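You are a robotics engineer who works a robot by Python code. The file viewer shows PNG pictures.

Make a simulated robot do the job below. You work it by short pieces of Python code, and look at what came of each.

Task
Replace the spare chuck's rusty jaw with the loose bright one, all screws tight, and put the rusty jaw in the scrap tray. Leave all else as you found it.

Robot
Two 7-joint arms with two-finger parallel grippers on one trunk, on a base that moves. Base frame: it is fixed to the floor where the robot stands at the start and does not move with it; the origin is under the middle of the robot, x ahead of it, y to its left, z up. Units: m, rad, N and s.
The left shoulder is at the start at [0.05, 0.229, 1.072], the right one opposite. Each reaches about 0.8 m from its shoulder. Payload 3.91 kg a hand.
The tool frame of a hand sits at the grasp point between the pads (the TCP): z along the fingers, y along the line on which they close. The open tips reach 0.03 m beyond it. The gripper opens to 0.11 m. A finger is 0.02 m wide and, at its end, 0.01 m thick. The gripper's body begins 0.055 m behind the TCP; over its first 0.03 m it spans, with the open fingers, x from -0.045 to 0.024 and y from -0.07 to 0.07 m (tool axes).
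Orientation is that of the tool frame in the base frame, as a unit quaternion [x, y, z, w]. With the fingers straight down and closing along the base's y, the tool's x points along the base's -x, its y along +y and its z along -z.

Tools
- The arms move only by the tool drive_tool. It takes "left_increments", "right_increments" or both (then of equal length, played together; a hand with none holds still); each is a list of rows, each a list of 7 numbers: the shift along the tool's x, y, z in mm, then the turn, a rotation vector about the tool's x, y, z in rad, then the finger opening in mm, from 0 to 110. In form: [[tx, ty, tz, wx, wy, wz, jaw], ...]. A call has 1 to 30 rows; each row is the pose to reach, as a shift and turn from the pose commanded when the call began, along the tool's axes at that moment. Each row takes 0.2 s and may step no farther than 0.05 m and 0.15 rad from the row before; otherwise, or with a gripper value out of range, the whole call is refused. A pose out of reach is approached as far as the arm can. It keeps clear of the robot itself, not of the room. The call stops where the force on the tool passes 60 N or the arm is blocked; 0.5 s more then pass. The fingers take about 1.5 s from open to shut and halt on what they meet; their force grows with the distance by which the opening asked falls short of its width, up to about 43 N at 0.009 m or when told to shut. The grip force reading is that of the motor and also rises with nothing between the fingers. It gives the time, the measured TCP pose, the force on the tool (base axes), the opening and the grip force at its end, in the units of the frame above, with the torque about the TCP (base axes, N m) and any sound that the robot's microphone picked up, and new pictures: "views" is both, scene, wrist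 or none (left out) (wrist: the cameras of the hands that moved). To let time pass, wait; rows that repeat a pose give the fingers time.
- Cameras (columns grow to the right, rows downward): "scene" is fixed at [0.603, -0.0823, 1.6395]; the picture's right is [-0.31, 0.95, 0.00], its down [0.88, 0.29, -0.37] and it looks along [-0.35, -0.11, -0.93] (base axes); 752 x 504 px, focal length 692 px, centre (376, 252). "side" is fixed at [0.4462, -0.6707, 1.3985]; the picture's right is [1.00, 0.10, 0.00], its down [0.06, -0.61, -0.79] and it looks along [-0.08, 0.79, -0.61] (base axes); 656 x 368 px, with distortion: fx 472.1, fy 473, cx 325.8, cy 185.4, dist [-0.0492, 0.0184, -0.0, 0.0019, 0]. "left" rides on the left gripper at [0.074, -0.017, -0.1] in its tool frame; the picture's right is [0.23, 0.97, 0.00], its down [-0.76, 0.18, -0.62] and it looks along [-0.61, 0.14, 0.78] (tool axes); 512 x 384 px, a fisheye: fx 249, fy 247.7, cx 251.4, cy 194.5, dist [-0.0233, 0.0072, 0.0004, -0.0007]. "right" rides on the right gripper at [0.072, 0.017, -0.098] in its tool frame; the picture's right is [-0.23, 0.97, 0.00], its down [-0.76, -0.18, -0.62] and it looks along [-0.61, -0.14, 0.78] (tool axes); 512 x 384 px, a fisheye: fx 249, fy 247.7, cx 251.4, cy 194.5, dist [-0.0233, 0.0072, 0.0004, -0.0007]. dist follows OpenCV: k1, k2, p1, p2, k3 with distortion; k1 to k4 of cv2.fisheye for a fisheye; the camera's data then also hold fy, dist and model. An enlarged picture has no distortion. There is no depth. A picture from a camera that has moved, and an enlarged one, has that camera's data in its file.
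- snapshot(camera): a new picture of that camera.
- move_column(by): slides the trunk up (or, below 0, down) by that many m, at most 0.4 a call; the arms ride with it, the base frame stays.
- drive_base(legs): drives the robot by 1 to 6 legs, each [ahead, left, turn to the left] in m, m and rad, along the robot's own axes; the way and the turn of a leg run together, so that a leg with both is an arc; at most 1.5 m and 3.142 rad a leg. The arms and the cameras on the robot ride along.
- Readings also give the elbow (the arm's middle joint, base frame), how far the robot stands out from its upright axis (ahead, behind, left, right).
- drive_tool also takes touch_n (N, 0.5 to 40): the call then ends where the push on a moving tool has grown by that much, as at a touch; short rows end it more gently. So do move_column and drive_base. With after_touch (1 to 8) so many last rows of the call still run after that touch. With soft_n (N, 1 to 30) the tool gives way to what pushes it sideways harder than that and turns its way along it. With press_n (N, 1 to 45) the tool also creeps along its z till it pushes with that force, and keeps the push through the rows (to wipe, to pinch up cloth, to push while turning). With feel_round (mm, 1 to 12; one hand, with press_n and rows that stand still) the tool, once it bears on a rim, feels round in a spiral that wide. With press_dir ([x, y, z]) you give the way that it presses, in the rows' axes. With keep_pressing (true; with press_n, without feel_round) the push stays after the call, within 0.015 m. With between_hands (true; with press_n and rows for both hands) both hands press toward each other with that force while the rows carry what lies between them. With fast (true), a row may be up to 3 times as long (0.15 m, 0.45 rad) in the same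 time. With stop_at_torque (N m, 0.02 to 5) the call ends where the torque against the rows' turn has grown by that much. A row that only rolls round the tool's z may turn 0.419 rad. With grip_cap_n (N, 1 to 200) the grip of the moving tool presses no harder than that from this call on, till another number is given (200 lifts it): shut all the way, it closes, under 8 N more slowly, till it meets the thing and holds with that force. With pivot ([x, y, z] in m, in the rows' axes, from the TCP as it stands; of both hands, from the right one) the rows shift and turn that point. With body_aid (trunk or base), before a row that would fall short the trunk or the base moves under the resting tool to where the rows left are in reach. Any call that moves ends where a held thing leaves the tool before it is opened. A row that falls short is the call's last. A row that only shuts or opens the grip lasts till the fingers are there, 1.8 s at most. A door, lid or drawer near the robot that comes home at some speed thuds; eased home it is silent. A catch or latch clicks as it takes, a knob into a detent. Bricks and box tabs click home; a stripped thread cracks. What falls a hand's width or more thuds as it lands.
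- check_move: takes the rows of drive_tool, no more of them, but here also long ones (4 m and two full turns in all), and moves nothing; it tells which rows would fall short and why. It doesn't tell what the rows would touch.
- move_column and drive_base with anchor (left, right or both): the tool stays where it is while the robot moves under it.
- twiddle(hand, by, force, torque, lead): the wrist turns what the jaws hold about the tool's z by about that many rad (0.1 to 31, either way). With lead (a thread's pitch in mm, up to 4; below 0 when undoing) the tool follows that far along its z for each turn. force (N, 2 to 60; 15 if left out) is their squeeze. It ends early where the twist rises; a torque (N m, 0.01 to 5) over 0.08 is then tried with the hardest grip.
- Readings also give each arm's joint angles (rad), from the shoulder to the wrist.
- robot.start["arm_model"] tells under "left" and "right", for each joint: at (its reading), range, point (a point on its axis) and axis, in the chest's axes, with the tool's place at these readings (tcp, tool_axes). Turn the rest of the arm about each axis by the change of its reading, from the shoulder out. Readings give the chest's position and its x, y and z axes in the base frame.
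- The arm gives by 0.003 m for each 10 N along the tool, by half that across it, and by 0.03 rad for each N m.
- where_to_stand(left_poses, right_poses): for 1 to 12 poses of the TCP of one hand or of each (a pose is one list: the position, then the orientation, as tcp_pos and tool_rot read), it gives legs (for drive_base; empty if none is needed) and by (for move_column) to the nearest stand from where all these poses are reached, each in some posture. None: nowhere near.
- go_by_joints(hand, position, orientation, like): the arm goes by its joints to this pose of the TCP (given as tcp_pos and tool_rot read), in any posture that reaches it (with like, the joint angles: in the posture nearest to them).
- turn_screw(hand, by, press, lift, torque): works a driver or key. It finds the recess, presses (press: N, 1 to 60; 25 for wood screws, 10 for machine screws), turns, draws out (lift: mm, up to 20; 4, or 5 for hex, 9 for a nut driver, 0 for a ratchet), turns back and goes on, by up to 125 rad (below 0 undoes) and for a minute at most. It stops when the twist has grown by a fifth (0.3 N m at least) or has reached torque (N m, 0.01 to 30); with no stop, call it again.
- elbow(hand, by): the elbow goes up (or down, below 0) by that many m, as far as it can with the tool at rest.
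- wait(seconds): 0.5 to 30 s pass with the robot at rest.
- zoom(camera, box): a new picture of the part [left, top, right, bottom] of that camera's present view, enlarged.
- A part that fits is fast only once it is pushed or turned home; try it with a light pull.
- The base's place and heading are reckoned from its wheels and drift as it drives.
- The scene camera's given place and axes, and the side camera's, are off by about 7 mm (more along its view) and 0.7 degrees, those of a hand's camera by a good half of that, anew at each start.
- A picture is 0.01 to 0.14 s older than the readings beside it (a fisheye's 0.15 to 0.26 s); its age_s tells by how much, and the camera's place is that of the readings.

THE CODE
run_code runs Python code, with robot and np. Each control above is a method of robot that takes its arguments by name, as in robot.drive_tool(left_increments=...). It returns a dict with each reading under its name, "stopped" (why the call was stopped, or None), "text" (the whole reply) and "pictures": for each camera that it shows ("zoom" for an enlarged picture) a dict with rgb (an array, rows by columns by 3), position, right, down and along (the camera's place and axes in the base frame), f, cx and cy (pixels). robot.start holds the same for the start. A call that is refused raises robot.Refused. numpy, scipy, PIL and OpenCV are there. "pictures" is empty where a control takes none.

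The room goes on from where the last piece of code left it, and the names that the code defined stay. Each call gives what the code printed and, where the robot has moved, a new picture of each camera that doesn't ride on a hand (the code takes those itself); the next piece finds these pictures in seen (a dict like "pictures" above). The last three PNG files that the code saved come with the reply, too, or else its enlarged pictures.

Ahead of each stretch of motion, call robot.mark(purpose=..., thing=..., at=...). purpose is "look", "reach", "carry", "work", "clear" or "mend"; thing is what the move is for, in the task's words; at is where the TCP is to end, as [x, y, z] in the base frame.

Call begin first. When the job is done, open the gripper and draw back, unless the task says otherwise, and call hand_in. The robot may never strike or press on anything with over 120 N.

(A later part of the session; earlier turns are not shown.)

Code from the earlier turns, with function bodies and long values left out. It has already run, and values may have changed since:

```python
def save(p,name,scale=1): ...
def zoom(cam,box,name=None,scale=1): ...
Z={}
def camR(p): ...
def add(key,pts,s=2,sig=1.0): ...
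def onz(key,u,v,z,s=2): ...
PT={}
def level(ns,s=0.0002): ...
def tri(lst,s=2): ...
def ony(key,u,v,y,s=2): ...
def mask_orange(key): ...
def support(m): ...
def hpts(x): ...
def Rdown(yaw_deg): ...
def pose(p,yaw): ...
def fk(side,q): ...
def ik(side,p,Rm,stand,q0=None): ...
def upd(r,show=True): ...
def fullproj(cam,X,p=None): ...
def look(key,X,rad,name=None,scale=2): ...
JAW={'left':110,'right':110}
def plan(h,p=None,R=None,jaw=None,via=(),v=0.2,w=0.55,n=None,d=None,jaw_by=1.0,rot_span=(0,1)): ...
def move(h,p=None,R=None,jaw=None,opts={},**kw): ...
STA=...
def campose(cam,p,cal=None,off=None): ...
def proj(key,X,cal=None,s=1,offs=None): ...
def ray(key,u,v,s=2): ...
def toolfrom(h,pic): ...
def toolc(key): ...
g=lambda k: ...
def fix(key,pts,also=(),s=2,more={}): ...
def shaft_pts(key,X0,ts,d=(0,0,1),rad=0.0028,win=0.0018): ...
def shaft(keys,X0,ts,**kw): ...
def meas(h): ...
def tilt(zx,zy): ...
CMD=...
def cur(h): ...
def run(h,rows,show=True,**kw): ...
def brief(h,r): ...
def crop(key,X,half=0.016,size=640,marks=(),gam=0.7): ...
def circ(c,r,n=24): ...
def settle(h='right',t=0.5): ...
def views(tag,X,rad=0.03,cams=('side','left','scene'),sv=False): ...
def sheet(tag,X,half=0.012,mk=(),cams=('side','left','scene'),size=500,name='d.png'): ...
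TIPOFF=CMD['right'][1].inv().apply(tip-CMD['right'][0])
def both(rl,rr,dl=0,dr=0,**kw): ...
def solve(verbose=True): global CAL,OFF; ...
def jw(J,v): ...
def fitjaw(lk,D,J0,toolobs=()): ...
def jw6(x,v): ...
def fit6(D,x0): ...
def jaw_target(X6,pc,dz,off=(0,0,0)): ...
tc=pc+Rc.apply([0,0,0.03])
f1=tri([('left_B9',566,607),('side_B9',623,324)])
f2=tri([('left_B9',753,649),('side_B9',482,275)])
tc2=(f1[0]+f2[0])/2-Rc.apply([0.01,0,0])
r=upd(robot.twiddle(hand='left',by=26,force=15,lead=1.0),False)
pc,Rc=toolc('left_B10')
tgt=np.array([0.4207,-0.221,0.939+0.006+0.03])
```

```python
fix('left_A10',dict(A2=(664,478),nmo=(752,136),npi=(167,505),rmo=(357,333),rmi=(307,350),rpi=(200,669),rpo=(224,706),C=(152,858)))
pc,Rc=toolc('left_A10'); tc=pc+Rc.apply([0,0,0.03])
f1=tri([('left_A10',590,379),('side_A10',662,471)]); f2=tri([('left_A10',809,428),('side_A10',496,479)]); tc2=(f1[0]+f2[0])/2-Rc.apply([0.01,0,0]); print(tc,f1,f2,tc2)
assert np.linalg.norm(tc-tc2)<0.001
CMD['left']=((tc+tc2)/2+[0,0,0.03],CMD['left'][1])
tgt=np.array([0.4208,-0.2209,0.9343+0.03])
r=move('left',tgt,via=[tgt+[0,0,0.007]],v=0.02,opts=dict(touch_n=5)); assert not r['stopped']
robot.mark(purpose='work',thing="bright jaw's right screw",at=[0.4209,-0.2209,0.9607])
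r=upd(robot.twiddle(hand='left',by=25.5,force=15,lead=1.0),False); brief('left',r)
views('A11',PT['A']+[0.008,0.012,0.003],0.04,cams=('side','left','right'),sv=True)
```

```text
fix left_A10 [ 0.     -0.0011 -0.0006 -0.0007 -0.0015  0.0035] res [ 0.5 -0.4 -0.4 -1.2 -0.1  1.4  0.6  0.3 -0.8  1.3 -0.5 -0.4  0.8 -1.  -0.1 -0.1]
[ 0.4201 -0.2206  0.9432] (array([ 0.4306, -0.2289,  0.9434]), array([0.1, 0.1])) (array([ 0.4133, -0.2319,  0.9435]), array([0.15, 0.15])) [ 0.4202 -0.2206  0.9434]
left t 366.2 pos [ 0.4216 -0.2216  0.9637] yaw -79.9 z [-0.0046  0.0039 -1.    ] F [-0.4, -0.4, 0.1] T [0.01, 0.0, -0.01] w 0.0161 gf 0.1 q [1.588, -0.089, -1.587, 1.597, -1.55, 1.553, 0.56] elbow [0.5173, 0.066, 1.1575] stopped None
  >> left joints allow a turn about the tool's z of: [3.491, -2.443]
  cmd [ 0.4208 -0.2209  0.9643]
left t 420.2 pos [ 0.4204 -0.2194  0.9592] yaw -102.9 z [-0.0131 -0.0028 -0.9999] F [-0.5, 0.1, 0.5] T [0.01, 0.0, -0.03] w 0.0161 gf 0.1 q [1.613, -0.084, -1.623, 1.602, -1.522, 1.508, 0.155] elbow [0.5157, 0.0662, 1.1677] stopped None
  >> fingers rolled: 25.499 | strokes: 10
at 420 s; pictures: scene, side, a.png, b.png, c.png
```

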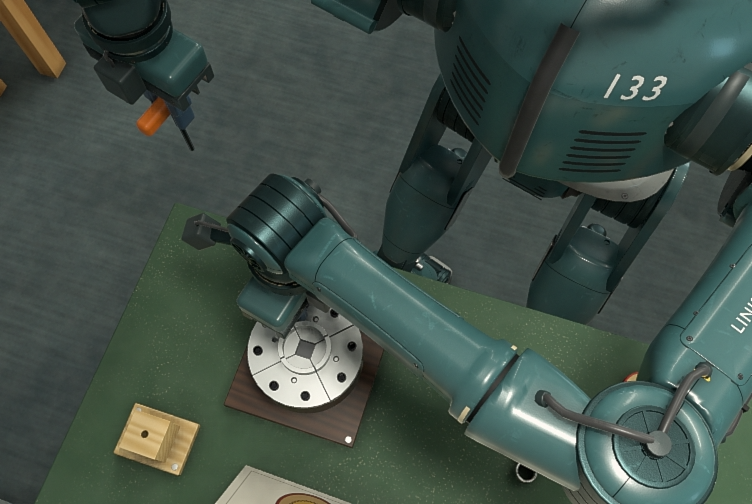

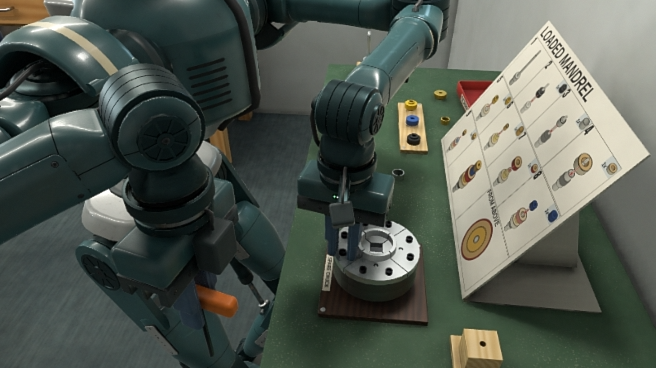

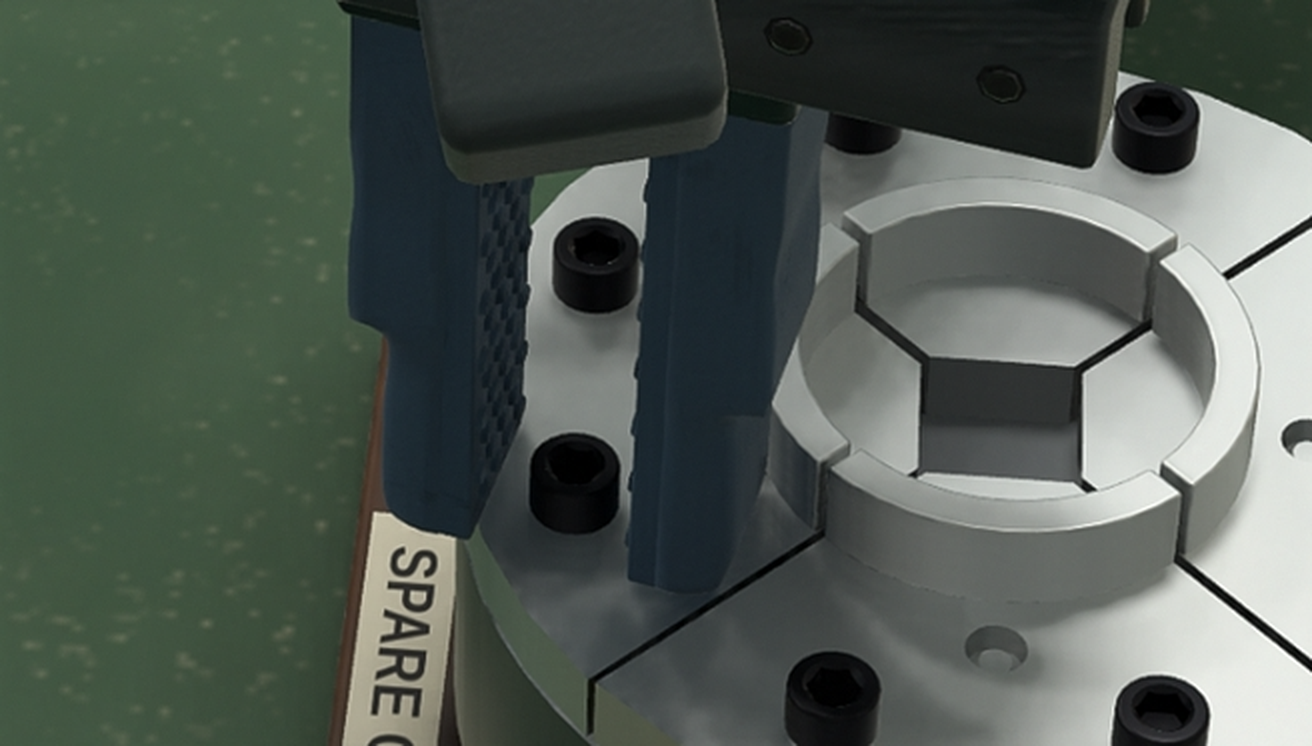

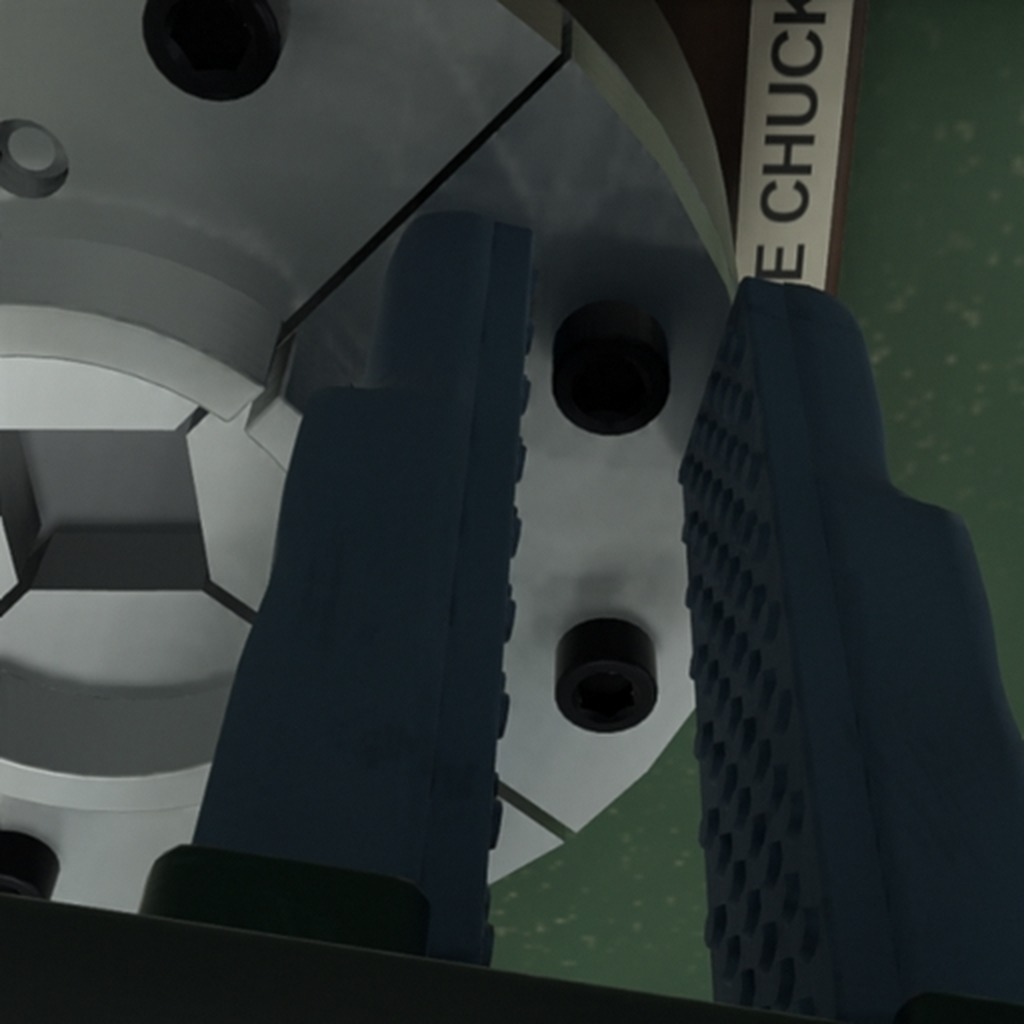

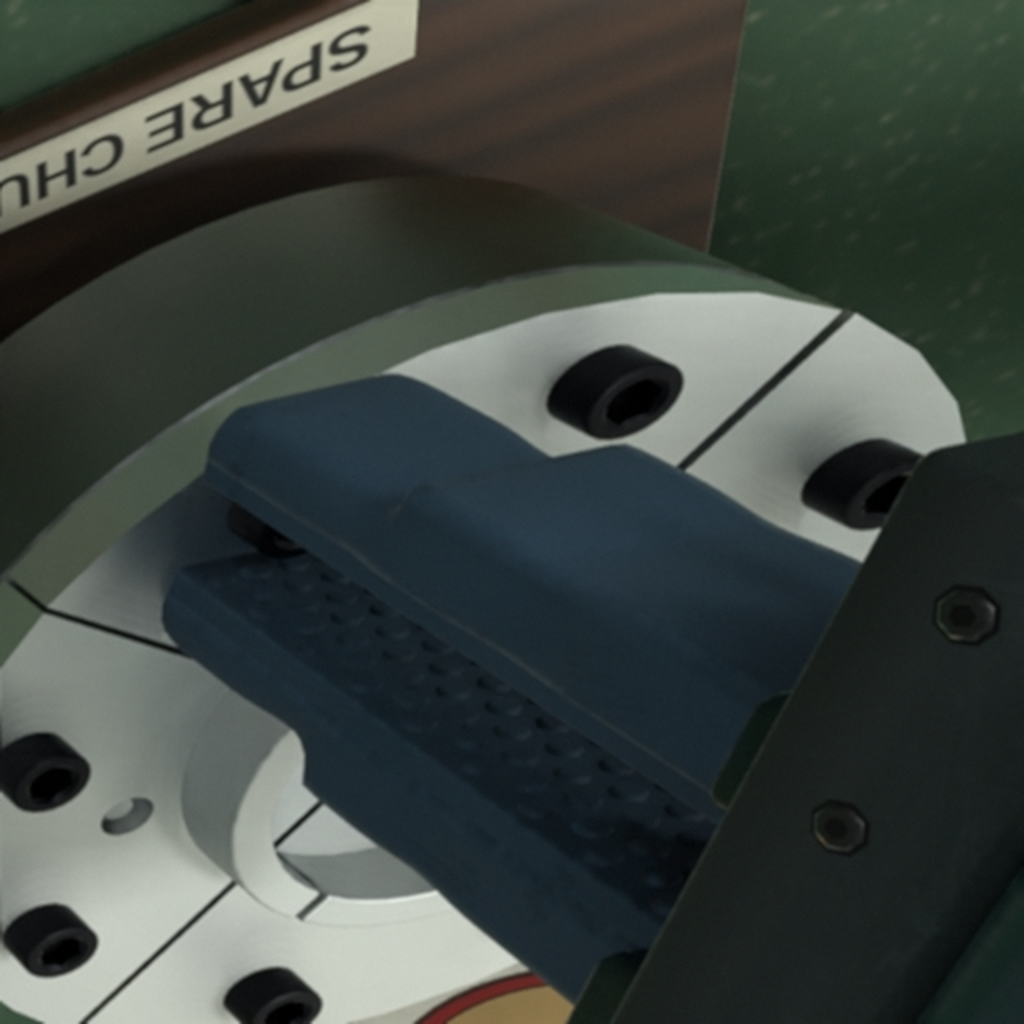

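```python
CMD['left']=(np.array([0.4209,-0.2205,0.9605]),tilt(-0.01,-0.002)*Rdown(-102.9)); p=cur('left')[0]
rl=plan('left',(0.48,0.05,1.08),Rdown(165),via=[p+[0,0,0.012],p+[0,0.002,0.028]],jaw=16,v=0.14,w=0.8,rot_span=(0.12,1))
CMD['right']=((np.array([0.29,-0.40,1.045])+meas('right')[0])/2,tilt(-0.003,-0.005)*Rdown(164.8))
Rg=Rdown(150); tgt=PT['A']+[0,0,0.007]-Rg.apply(TIPOFF)
rr=plan('right',tgt,Rg,via=[tgt+[-0.03,-0.04,0.016]],v=0.12)
robot.mark(purpose='carry',thing="hex key",at=tgt.tolist())
r=both(rl,rr,dr=7); settle('right')
views('A12',PT['A']+[0.008,0.008,0.008],0.035); STA['left_A12']='left_A1'
mk=[(circ(PT['A'],0.005),(0,255,0)),(circ(PT['A']+[0,0,0.007],0.0026,12),(0,255,255))]
sheet('A12',PT['A']+[0,0,.004],mk=mk); save(Z['left_A12'],'a.png',2)
```

```text
17 every row is in reach
left t 424.1 pos [0.4784 0.0498 1.0787] yaw 165.2 z [ 0.0012 -0.0062 -1.    ] F [-0.4, -0.1, 0.2] T [0.02, 0.01, 0.01] w 0.0161 gf 0.1 q [1.703, 0.829, -1.278, 2.225, -1.255, 1.813, -1.681] elbow [0.4977, 0.3405, 1.1884] stopped None
  >> left joints allow a turn about the tool's z of: [1.222, -5.236] | right joints allow a turn about the tool's z of: [4.887, -1.571]
  cmd [0.48 0.05 1.08]
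right t 424.1 pos [ 0.4224 -0.2218  1.0414] yaw 150.2 z [-0.0039  0.001  -1.    ] F [-0.1, 0.2, -0.3] T [0.01, 0.0, -0.01] w 0.0153 gf 43.0 q [1.625, 0.686, -1.34, 2.155, -1.384, 1.768, -1.398] elbow [0.3038, -0.4945, 1.1698] stopped None
  >> left joints allow a turn about the tool's z of: [1.222, -5.236] | right joints allow a turn about the tool's z of: [4.887, -1.571]
  cmd [ 0.4206 -0.221   1.042 ]
right t 424.6 pos [ 0.4225 -0.2218  1.0411] yaw 150.2 z [-0.0039  0.001  -1.    ] F [0.9, -1.0, -0.4] T [0.02, 0.01, -0.01] w 0.0153 gf 43.0 q [1.623, 0.686, -1.342, 2.155, -1.386, 1.768, -1.398] elbow [0.3038, -0.4945, 1.1698] stopped None
at 425 s; pictures: scene, side, d.png, a.png
```

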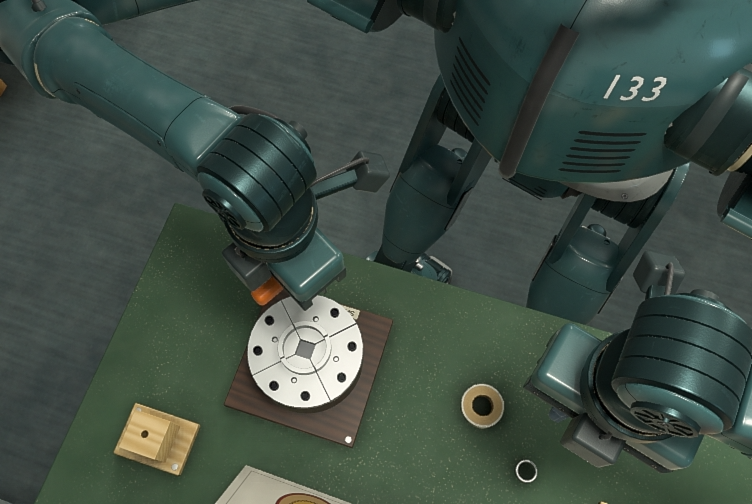

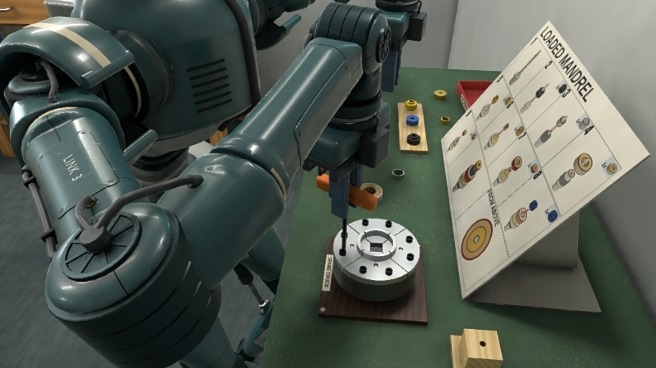

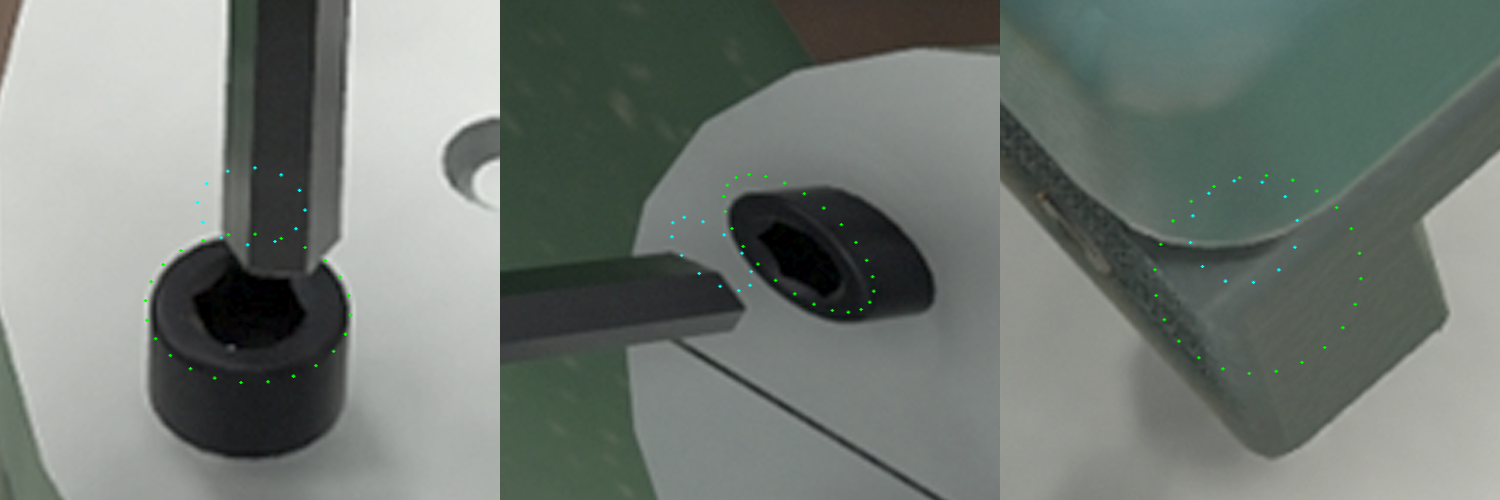

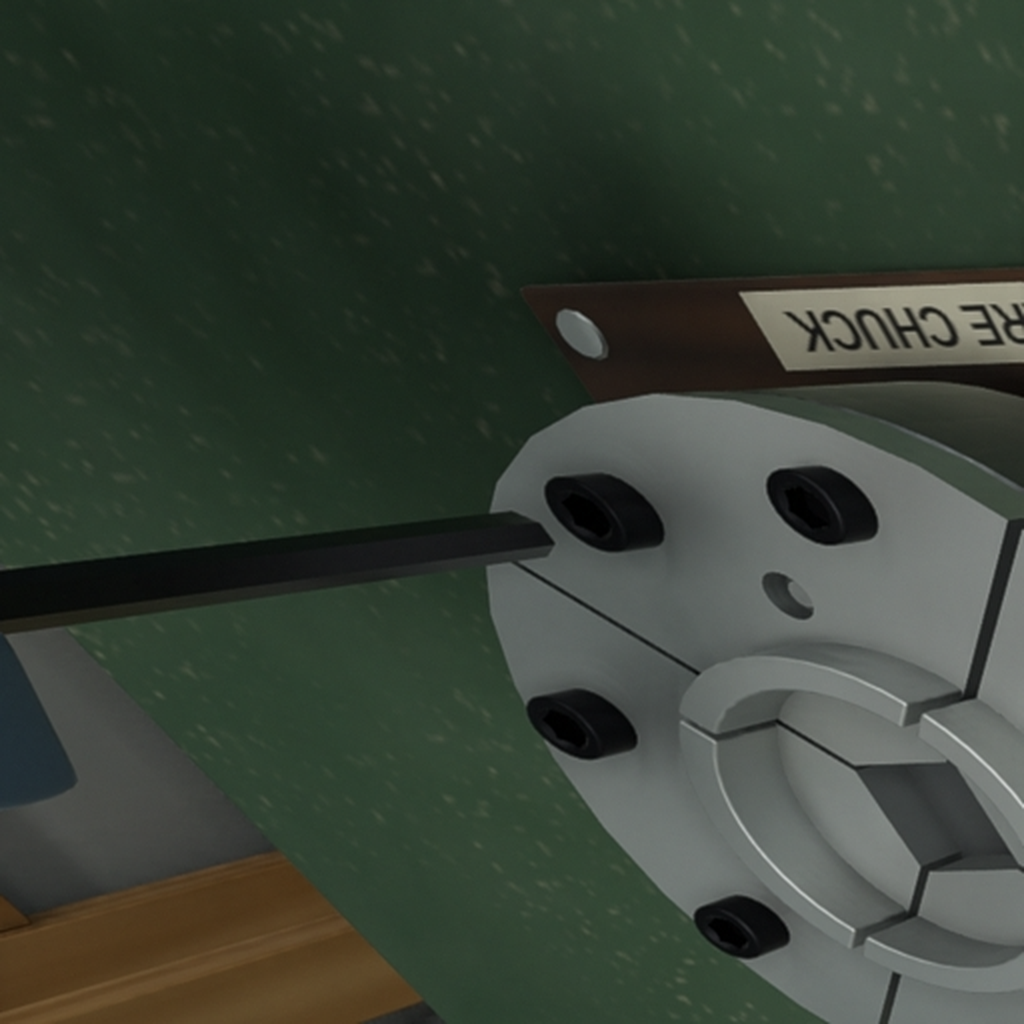

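```python
fix('left_A12',dict(A=(585,513),B=(805,505),H=(559,728),G=(725,929),pr=(788,595),bs0=(581,334),rpo=(921,716),rmi=(716,742)),also=['left_A12_c'])
tip,e=tri([('side_A12_c',282,234),('left_A12_c',204,290)],1); d=PT['A']-tip; print(tip,e,d*1000); assert np.linalg.norm(d[:2])<0.0035
move('right',d=(d[0],d[1],-0.001),n=1)
robot.mark(purpose='work',thing="bright jaw's right screw",at=(CMD['right'][0]+[0,0,-0.008]).tolist())
r=upd(robot.turn_screw(hand='right',by=6,press=10,lift=5,torque=1.2),False); brief('right',r); CMD['right']=meas('right')
views('A13',PT['A']+[0.008,0.008,0.008],0.035); STA['left_A13']='left_A12'
sheet('A13',PT['A']+[0,0,.004],mk=mk); look('right_g2',meas('right')[0],0.05,'a.png'); save(Z['right_g1'],'b.png',2)
```

```text
fix left_A12 [-0.0002  0.0002 -0.0001 -0.0011  0.0021  0.0039] res [-0.4  0.2 -0.4  0.6  1.9 -0.5  0.6  1.3  0.4  0.1 -0.9  0.2  0.7 -1.8 -1.8 -0. ]
[ 0.4225 -0.2227  0.9422] [0.03 0.03] [-1.6289  1.808  -7.1009]
right t 425.0 pos [ 0.4215 -0.221   1.0417] yaw 150.2 z [-0.0039  0.001  -1.    ] F [0.7, 0.3, -0.7] T [0.0, -0.02, 0.03] w 0.0153 gf 42.6 q [1.623, 0.681, -1.342, 2.157, -1.384, 1.766, -1.391] elbow [0.3072, -0.4891, 1.1701] stopped None
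  >> right joints allow a turn about the tool's z of: [4.363, -1.571]
  cmd [ 0.4189 -0.2192  1.041 ]
right t 443.6 pos [ 0.42  -0.219  1.033] yaw 83.4 z [ 0.  0. -1.] F [0.2, 0.4, 0.2] T [0.02, -0.03, 0.07] w 0.0154 gf 43.1 q [1.625, 0.689, -1.377, 2.173, -1.405, 1.735, -0.222] elbow [0.3038, -0.4919, 1.1716] stopped the grip bears no more twist
  >> turned: 1.03 | stopped: the grip bears no more twist
at 444 s; pictures: scene, side, d.png, a.png, b.png
```

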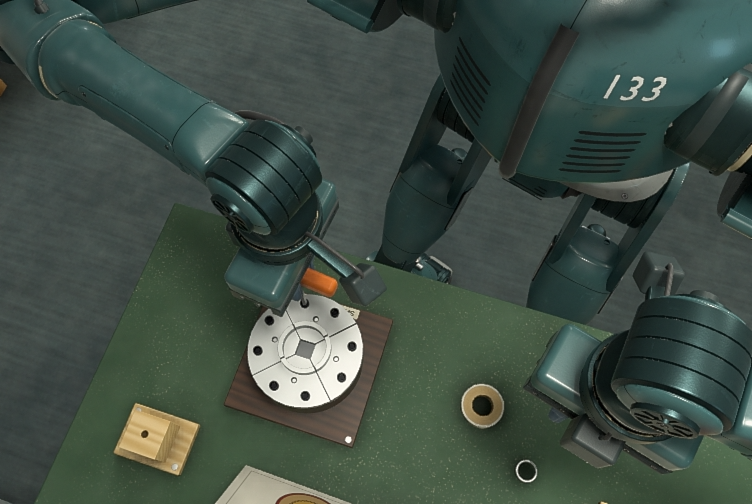

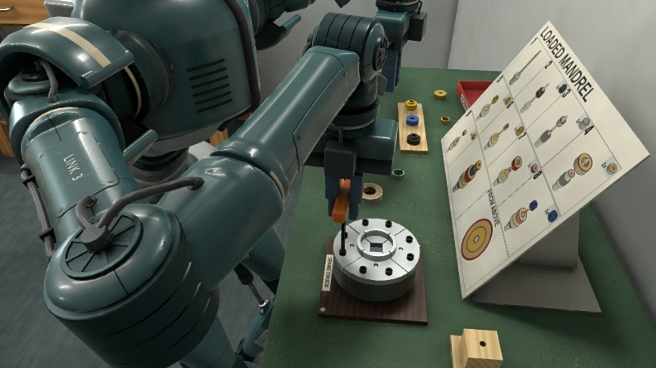

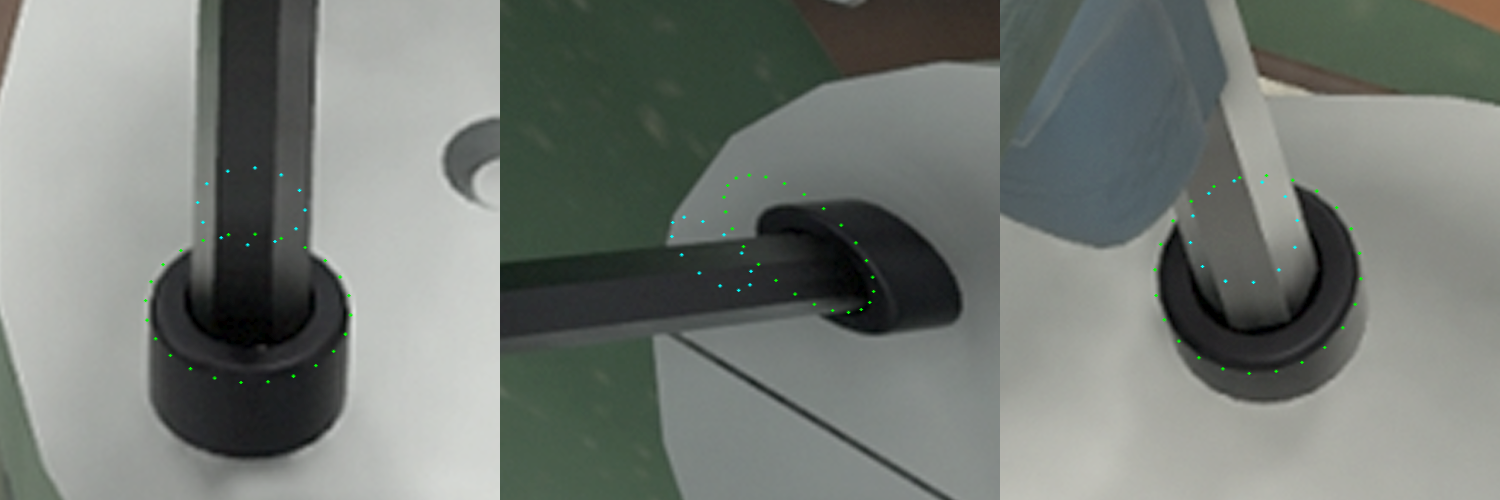

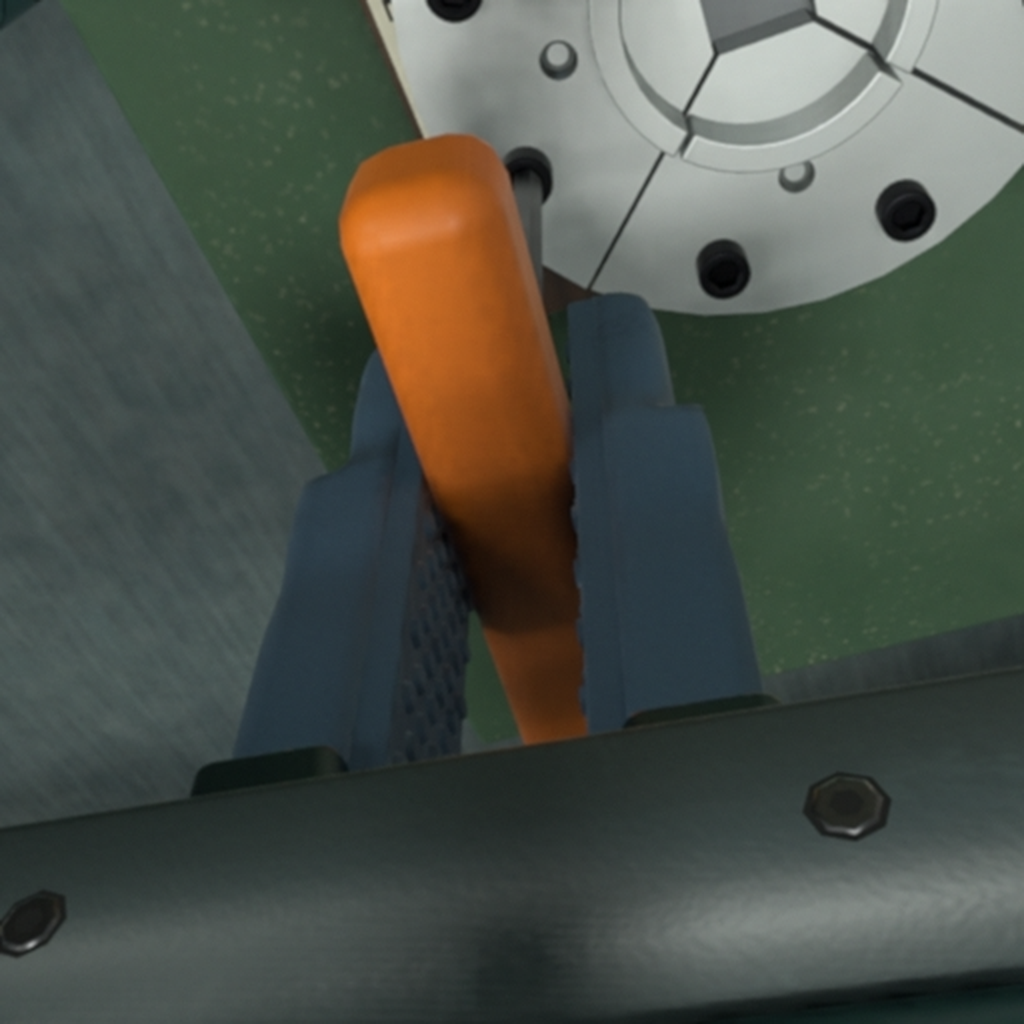

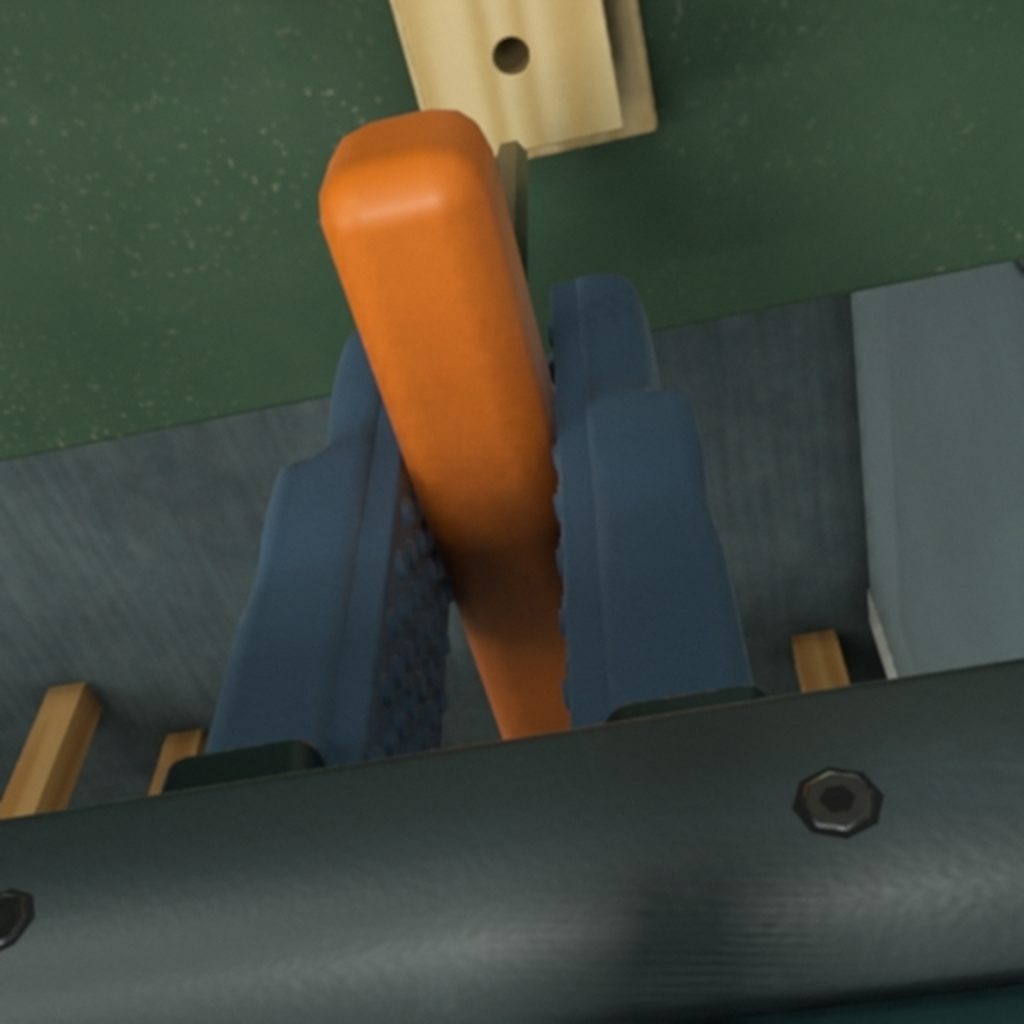

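```python
p0,R0=meas('right')
r=run('right',[[0,0,0.5,0,0,a,0] for a in(0.04,0.08,0.11,0.14,0.17,0.20)],stop_at_torque=0.9)
print('rolled',(R0.inv()*meas('right')[1]).as_rotvec())
views('A14',PT['A']+[0.008,0.008,0.008],0.035); STA['left_A14']='left_A12'
sheet('A14',PT['A']+[0,0,.004],mk=mk); look('right_g3',meas('right')[0],0.05,'a.png')
```

```text
right t 445.4 pos [ 0.4205 -0.2191  1.033 ] yaw 72.8 z [-0.0056  0.0008 -1.    ] F [-1.8, 1.6, 0.6] T [-0.2, 0.08, 0.65] w 0.0155 gf 43.1 q [1.63, 0.688, -1.384, 2.166, -1.4, 1.731, -0.042] elbow [0.302, -0.4962, 1.171] stopped None
  >> right joints allow a turn about the tool's z of: [3.142, -2.967]
  cmd [ 0.42   -0.219   1.0325]
rolled [ 0.0057 -0.0003  0.1834]
at 448 s; pictures: scene, side, d.png, a.png
```

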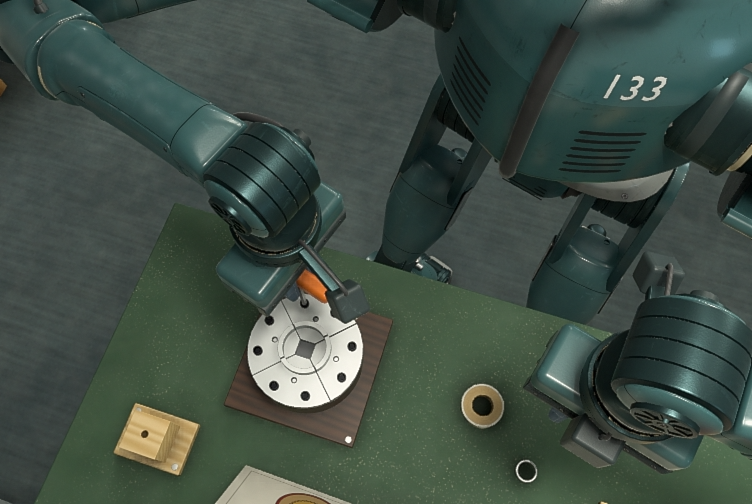

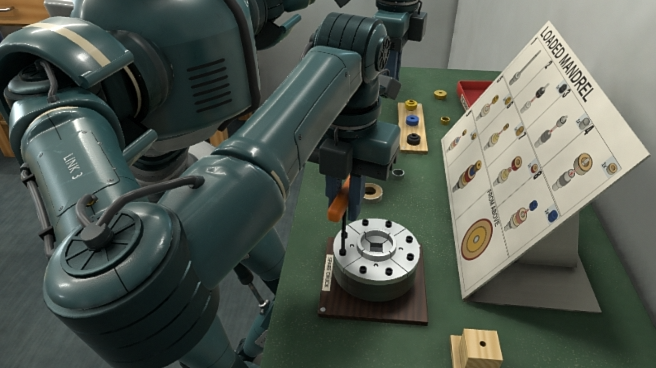

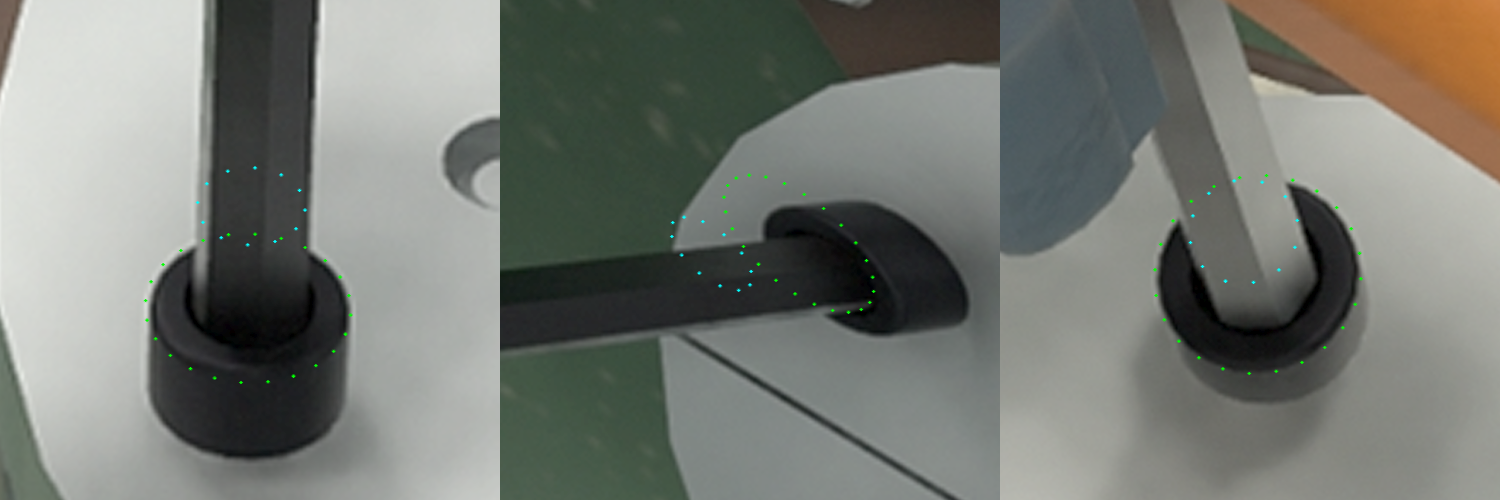

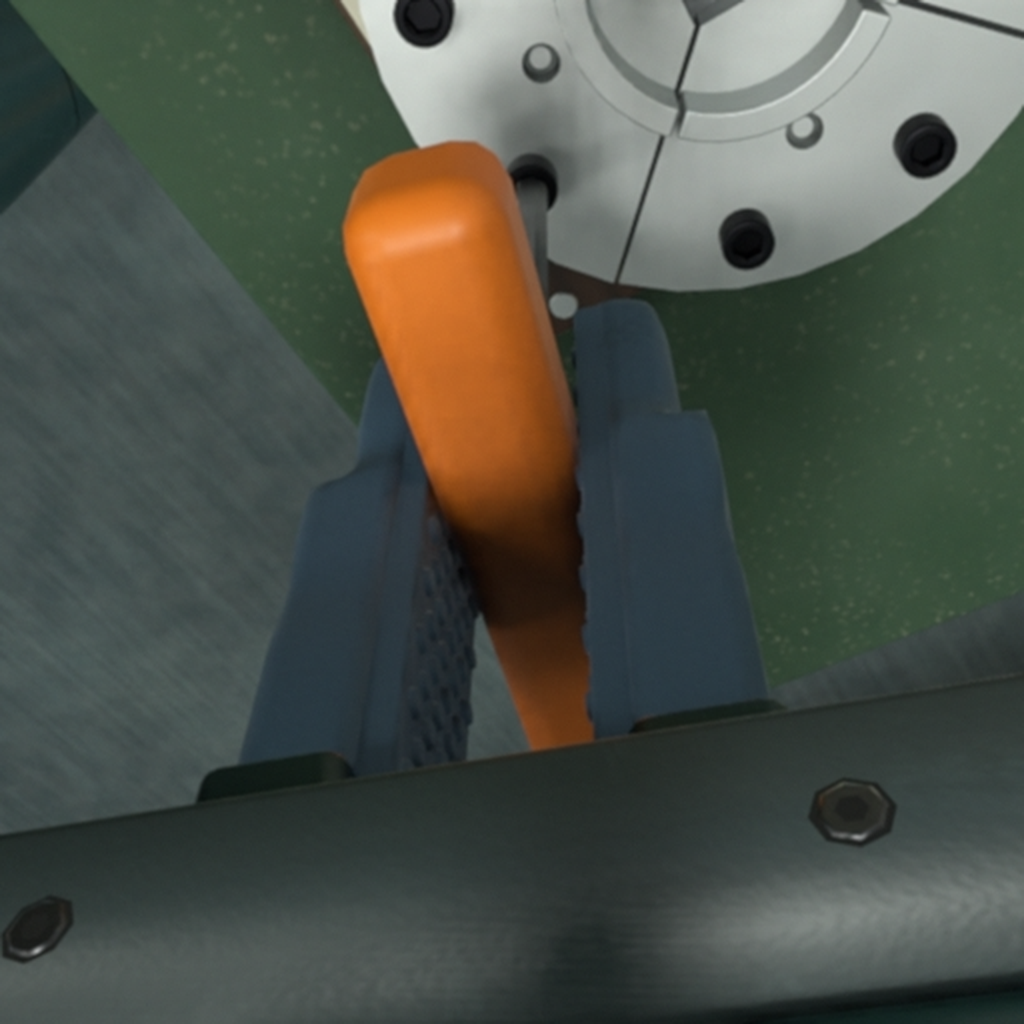

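```python
p0,R0=meas('right')
r=run('right',[[0,0,0,0,0,a,0] for a in(0.02,0.04,0.06,0.08)],stop_at_torque=0.55)
print('rolled',(R0.inv()*meas('right')[1]).as_rotvec())
views('A15',PT['A']+[0.008,0.008,0.008],0.035); STA['left_A15']='left_A12'
sheet('A15',PT['A']+[0,0,.004],mk=mk); look('right_g4',meas('right')[0],0.05,'a.png')
```

```text
right t 451.0 pos [ 0.4202 -0.2193  1.0331] yaw 67.6 z [-0.0022  0.0033 -1.    ] F [-0.3, 2.6, 3.0] T [-0.08, 0.09, 0.64] w 0.0155 gf 43.5 q [1.632, 0.693, -1.386, 2.173, -1.401, 1.726, 0.049] elbow [0.3054, -0.4947, 1.1699] stopped None
  >> right joints allow a turn about the tool's z of: [2.967, -2.967]
  cmd [ 0.42   -0.219   1.0325]
rolled [-0.0023  0.0035  0.0921]
at 452 s; pictures: scene, side, d.png, a.png
```

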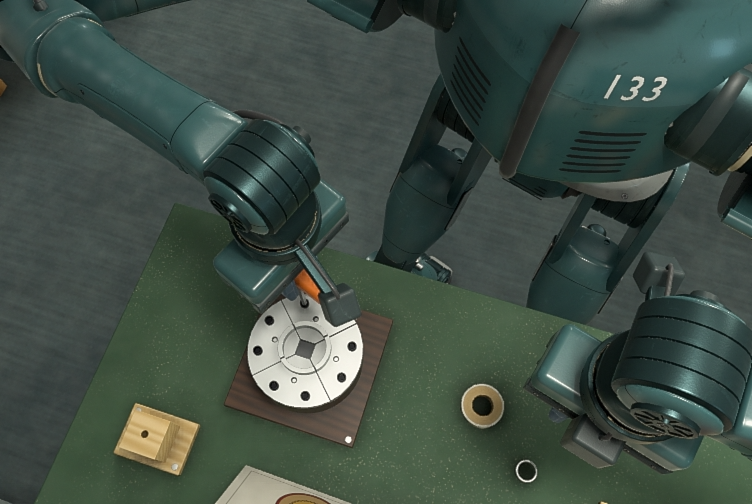

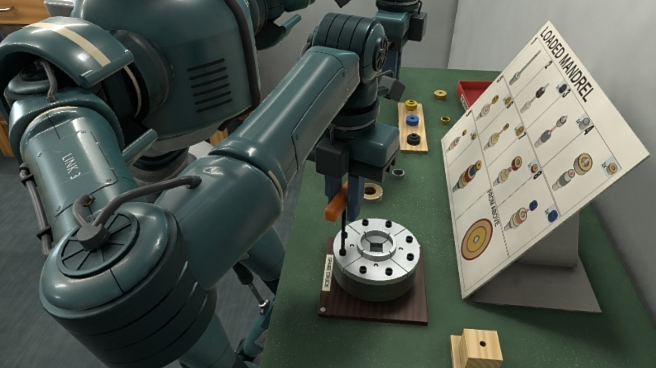

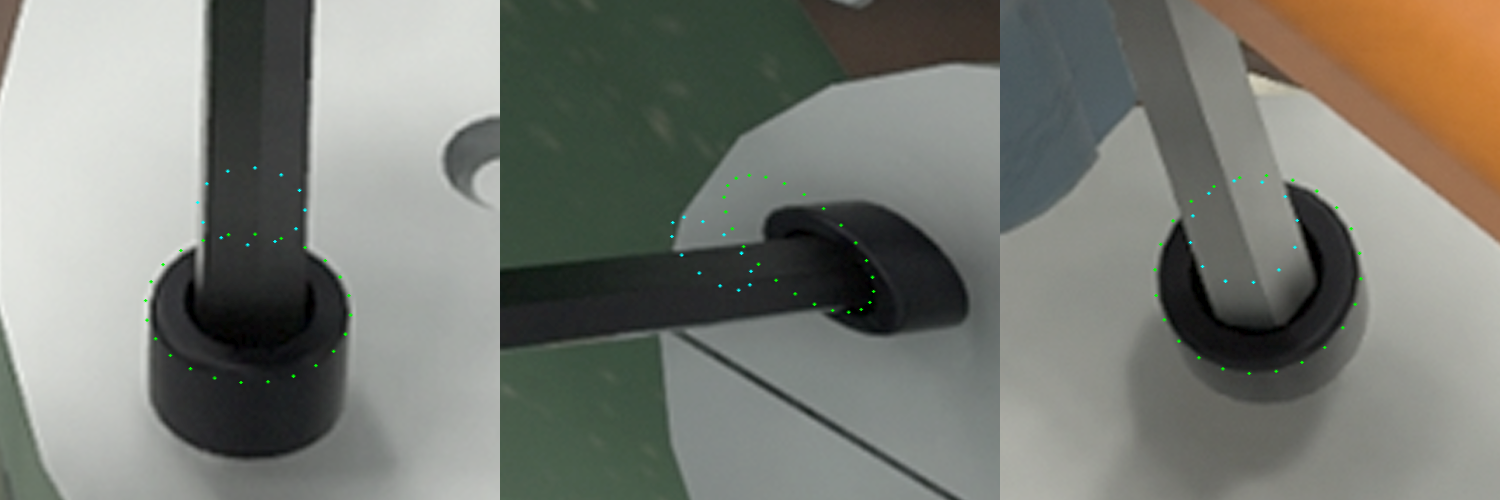

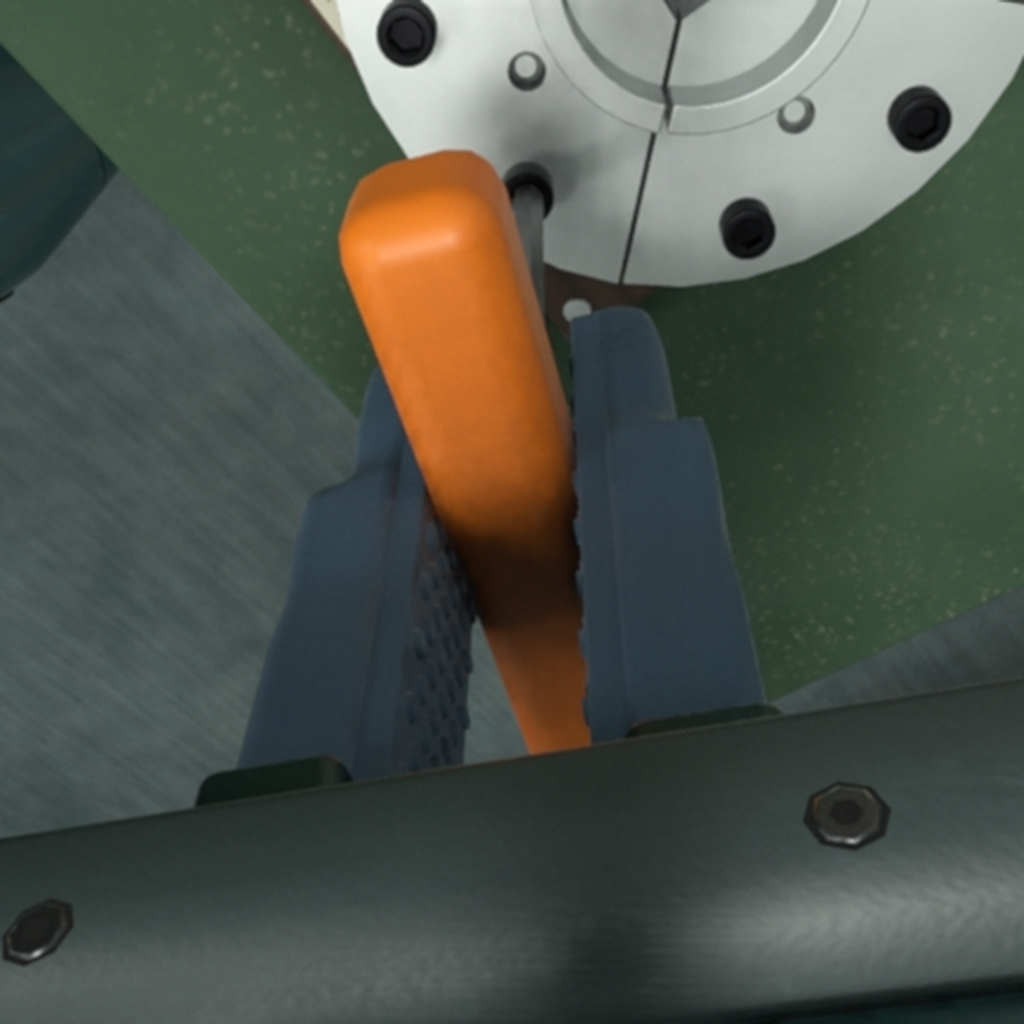

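```python
print(CMD['right'],meas('right'),JAW)
r=robot.wait(seconds=0.5)
print(r['text'])
views('A30',PT['A'],0.05,cams=('side','left','scene'))
```

```text
(array([ 0.42  , -0.219 ,  1.0325]), Rotation.from_matrix(array([[ 0.3857,  0.9226,  0.    ],
                            [ 0.9226, -0.3857,  0.    ],
                            [ 0.    ,  0.    , -1.    ]]))) (array([ 0.4202, -0.2193,  1.0331]), Rotation.from_matrix(array([[ 0.3815,  0.9243, -0.0022],
                            [ 0.9243, -0.3815,  0.0033],
                            [ 0.0022, -0.0033, -1.    ]]))) {'left': 16.0, 'right': 0}
clock: 452.7
left_tcp_pos: [0.4782, 0.0505, 1.0791]
left_tool_rot: [0.133, 0.991, -0.003, 0.0]
left_ft_force: [-0.6, 0.2, -0.3]
left_mean force: [-0.27, 0.13, -0.35]
left_ft_torque: [0.01, -0.02, -0.01]
left_grip_width: 0.0161
left_finger_force: 0.1
left_joint angles: [1.703, 0.829, -1.278, 2.224, -1.257, 1.815, -1.691]
left_elbow: [0.5014, 0.3402, 1.1895]
right_tcp_pos: [0.4202, -0.2195, 1.0331]
right_tool_rot: [0.832, 0.554, 0.001, -0.002]
right_ft_force: [-0.4, 2.4, -0.3]
right_mean force: [-0.45, 2.15, 0.06]
right_ft_torque: [0.06, 0.01, 0.55]
right_grip_width: 0.0155
right_finger_force: 43.2
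right_joint angles: [1.632, 0.695, -1.384, 2.171, -1.401, 1.726, 0.052]
right_elbow: [0.3008, -0.4931, 1.17]
trunk travel left (down, up): [-0.372, 0.131]
robot x, y, heading: [0.1232, -0.0139, -0.27]
stands out: [0.4, 0.295, 0.51, 0.475]
chest position: [0.1215, -0.0162, 1.1524]
chest axes: [[0.9641, -0.2656, 0.0002], [0.2656, 0.9641, -0.0003], [-0.0001, 0.0003, 1.0]]
at 453 s; pictures: scene, side, 467_zoom.png, 469_zoom.png, 471_zoom.png
```

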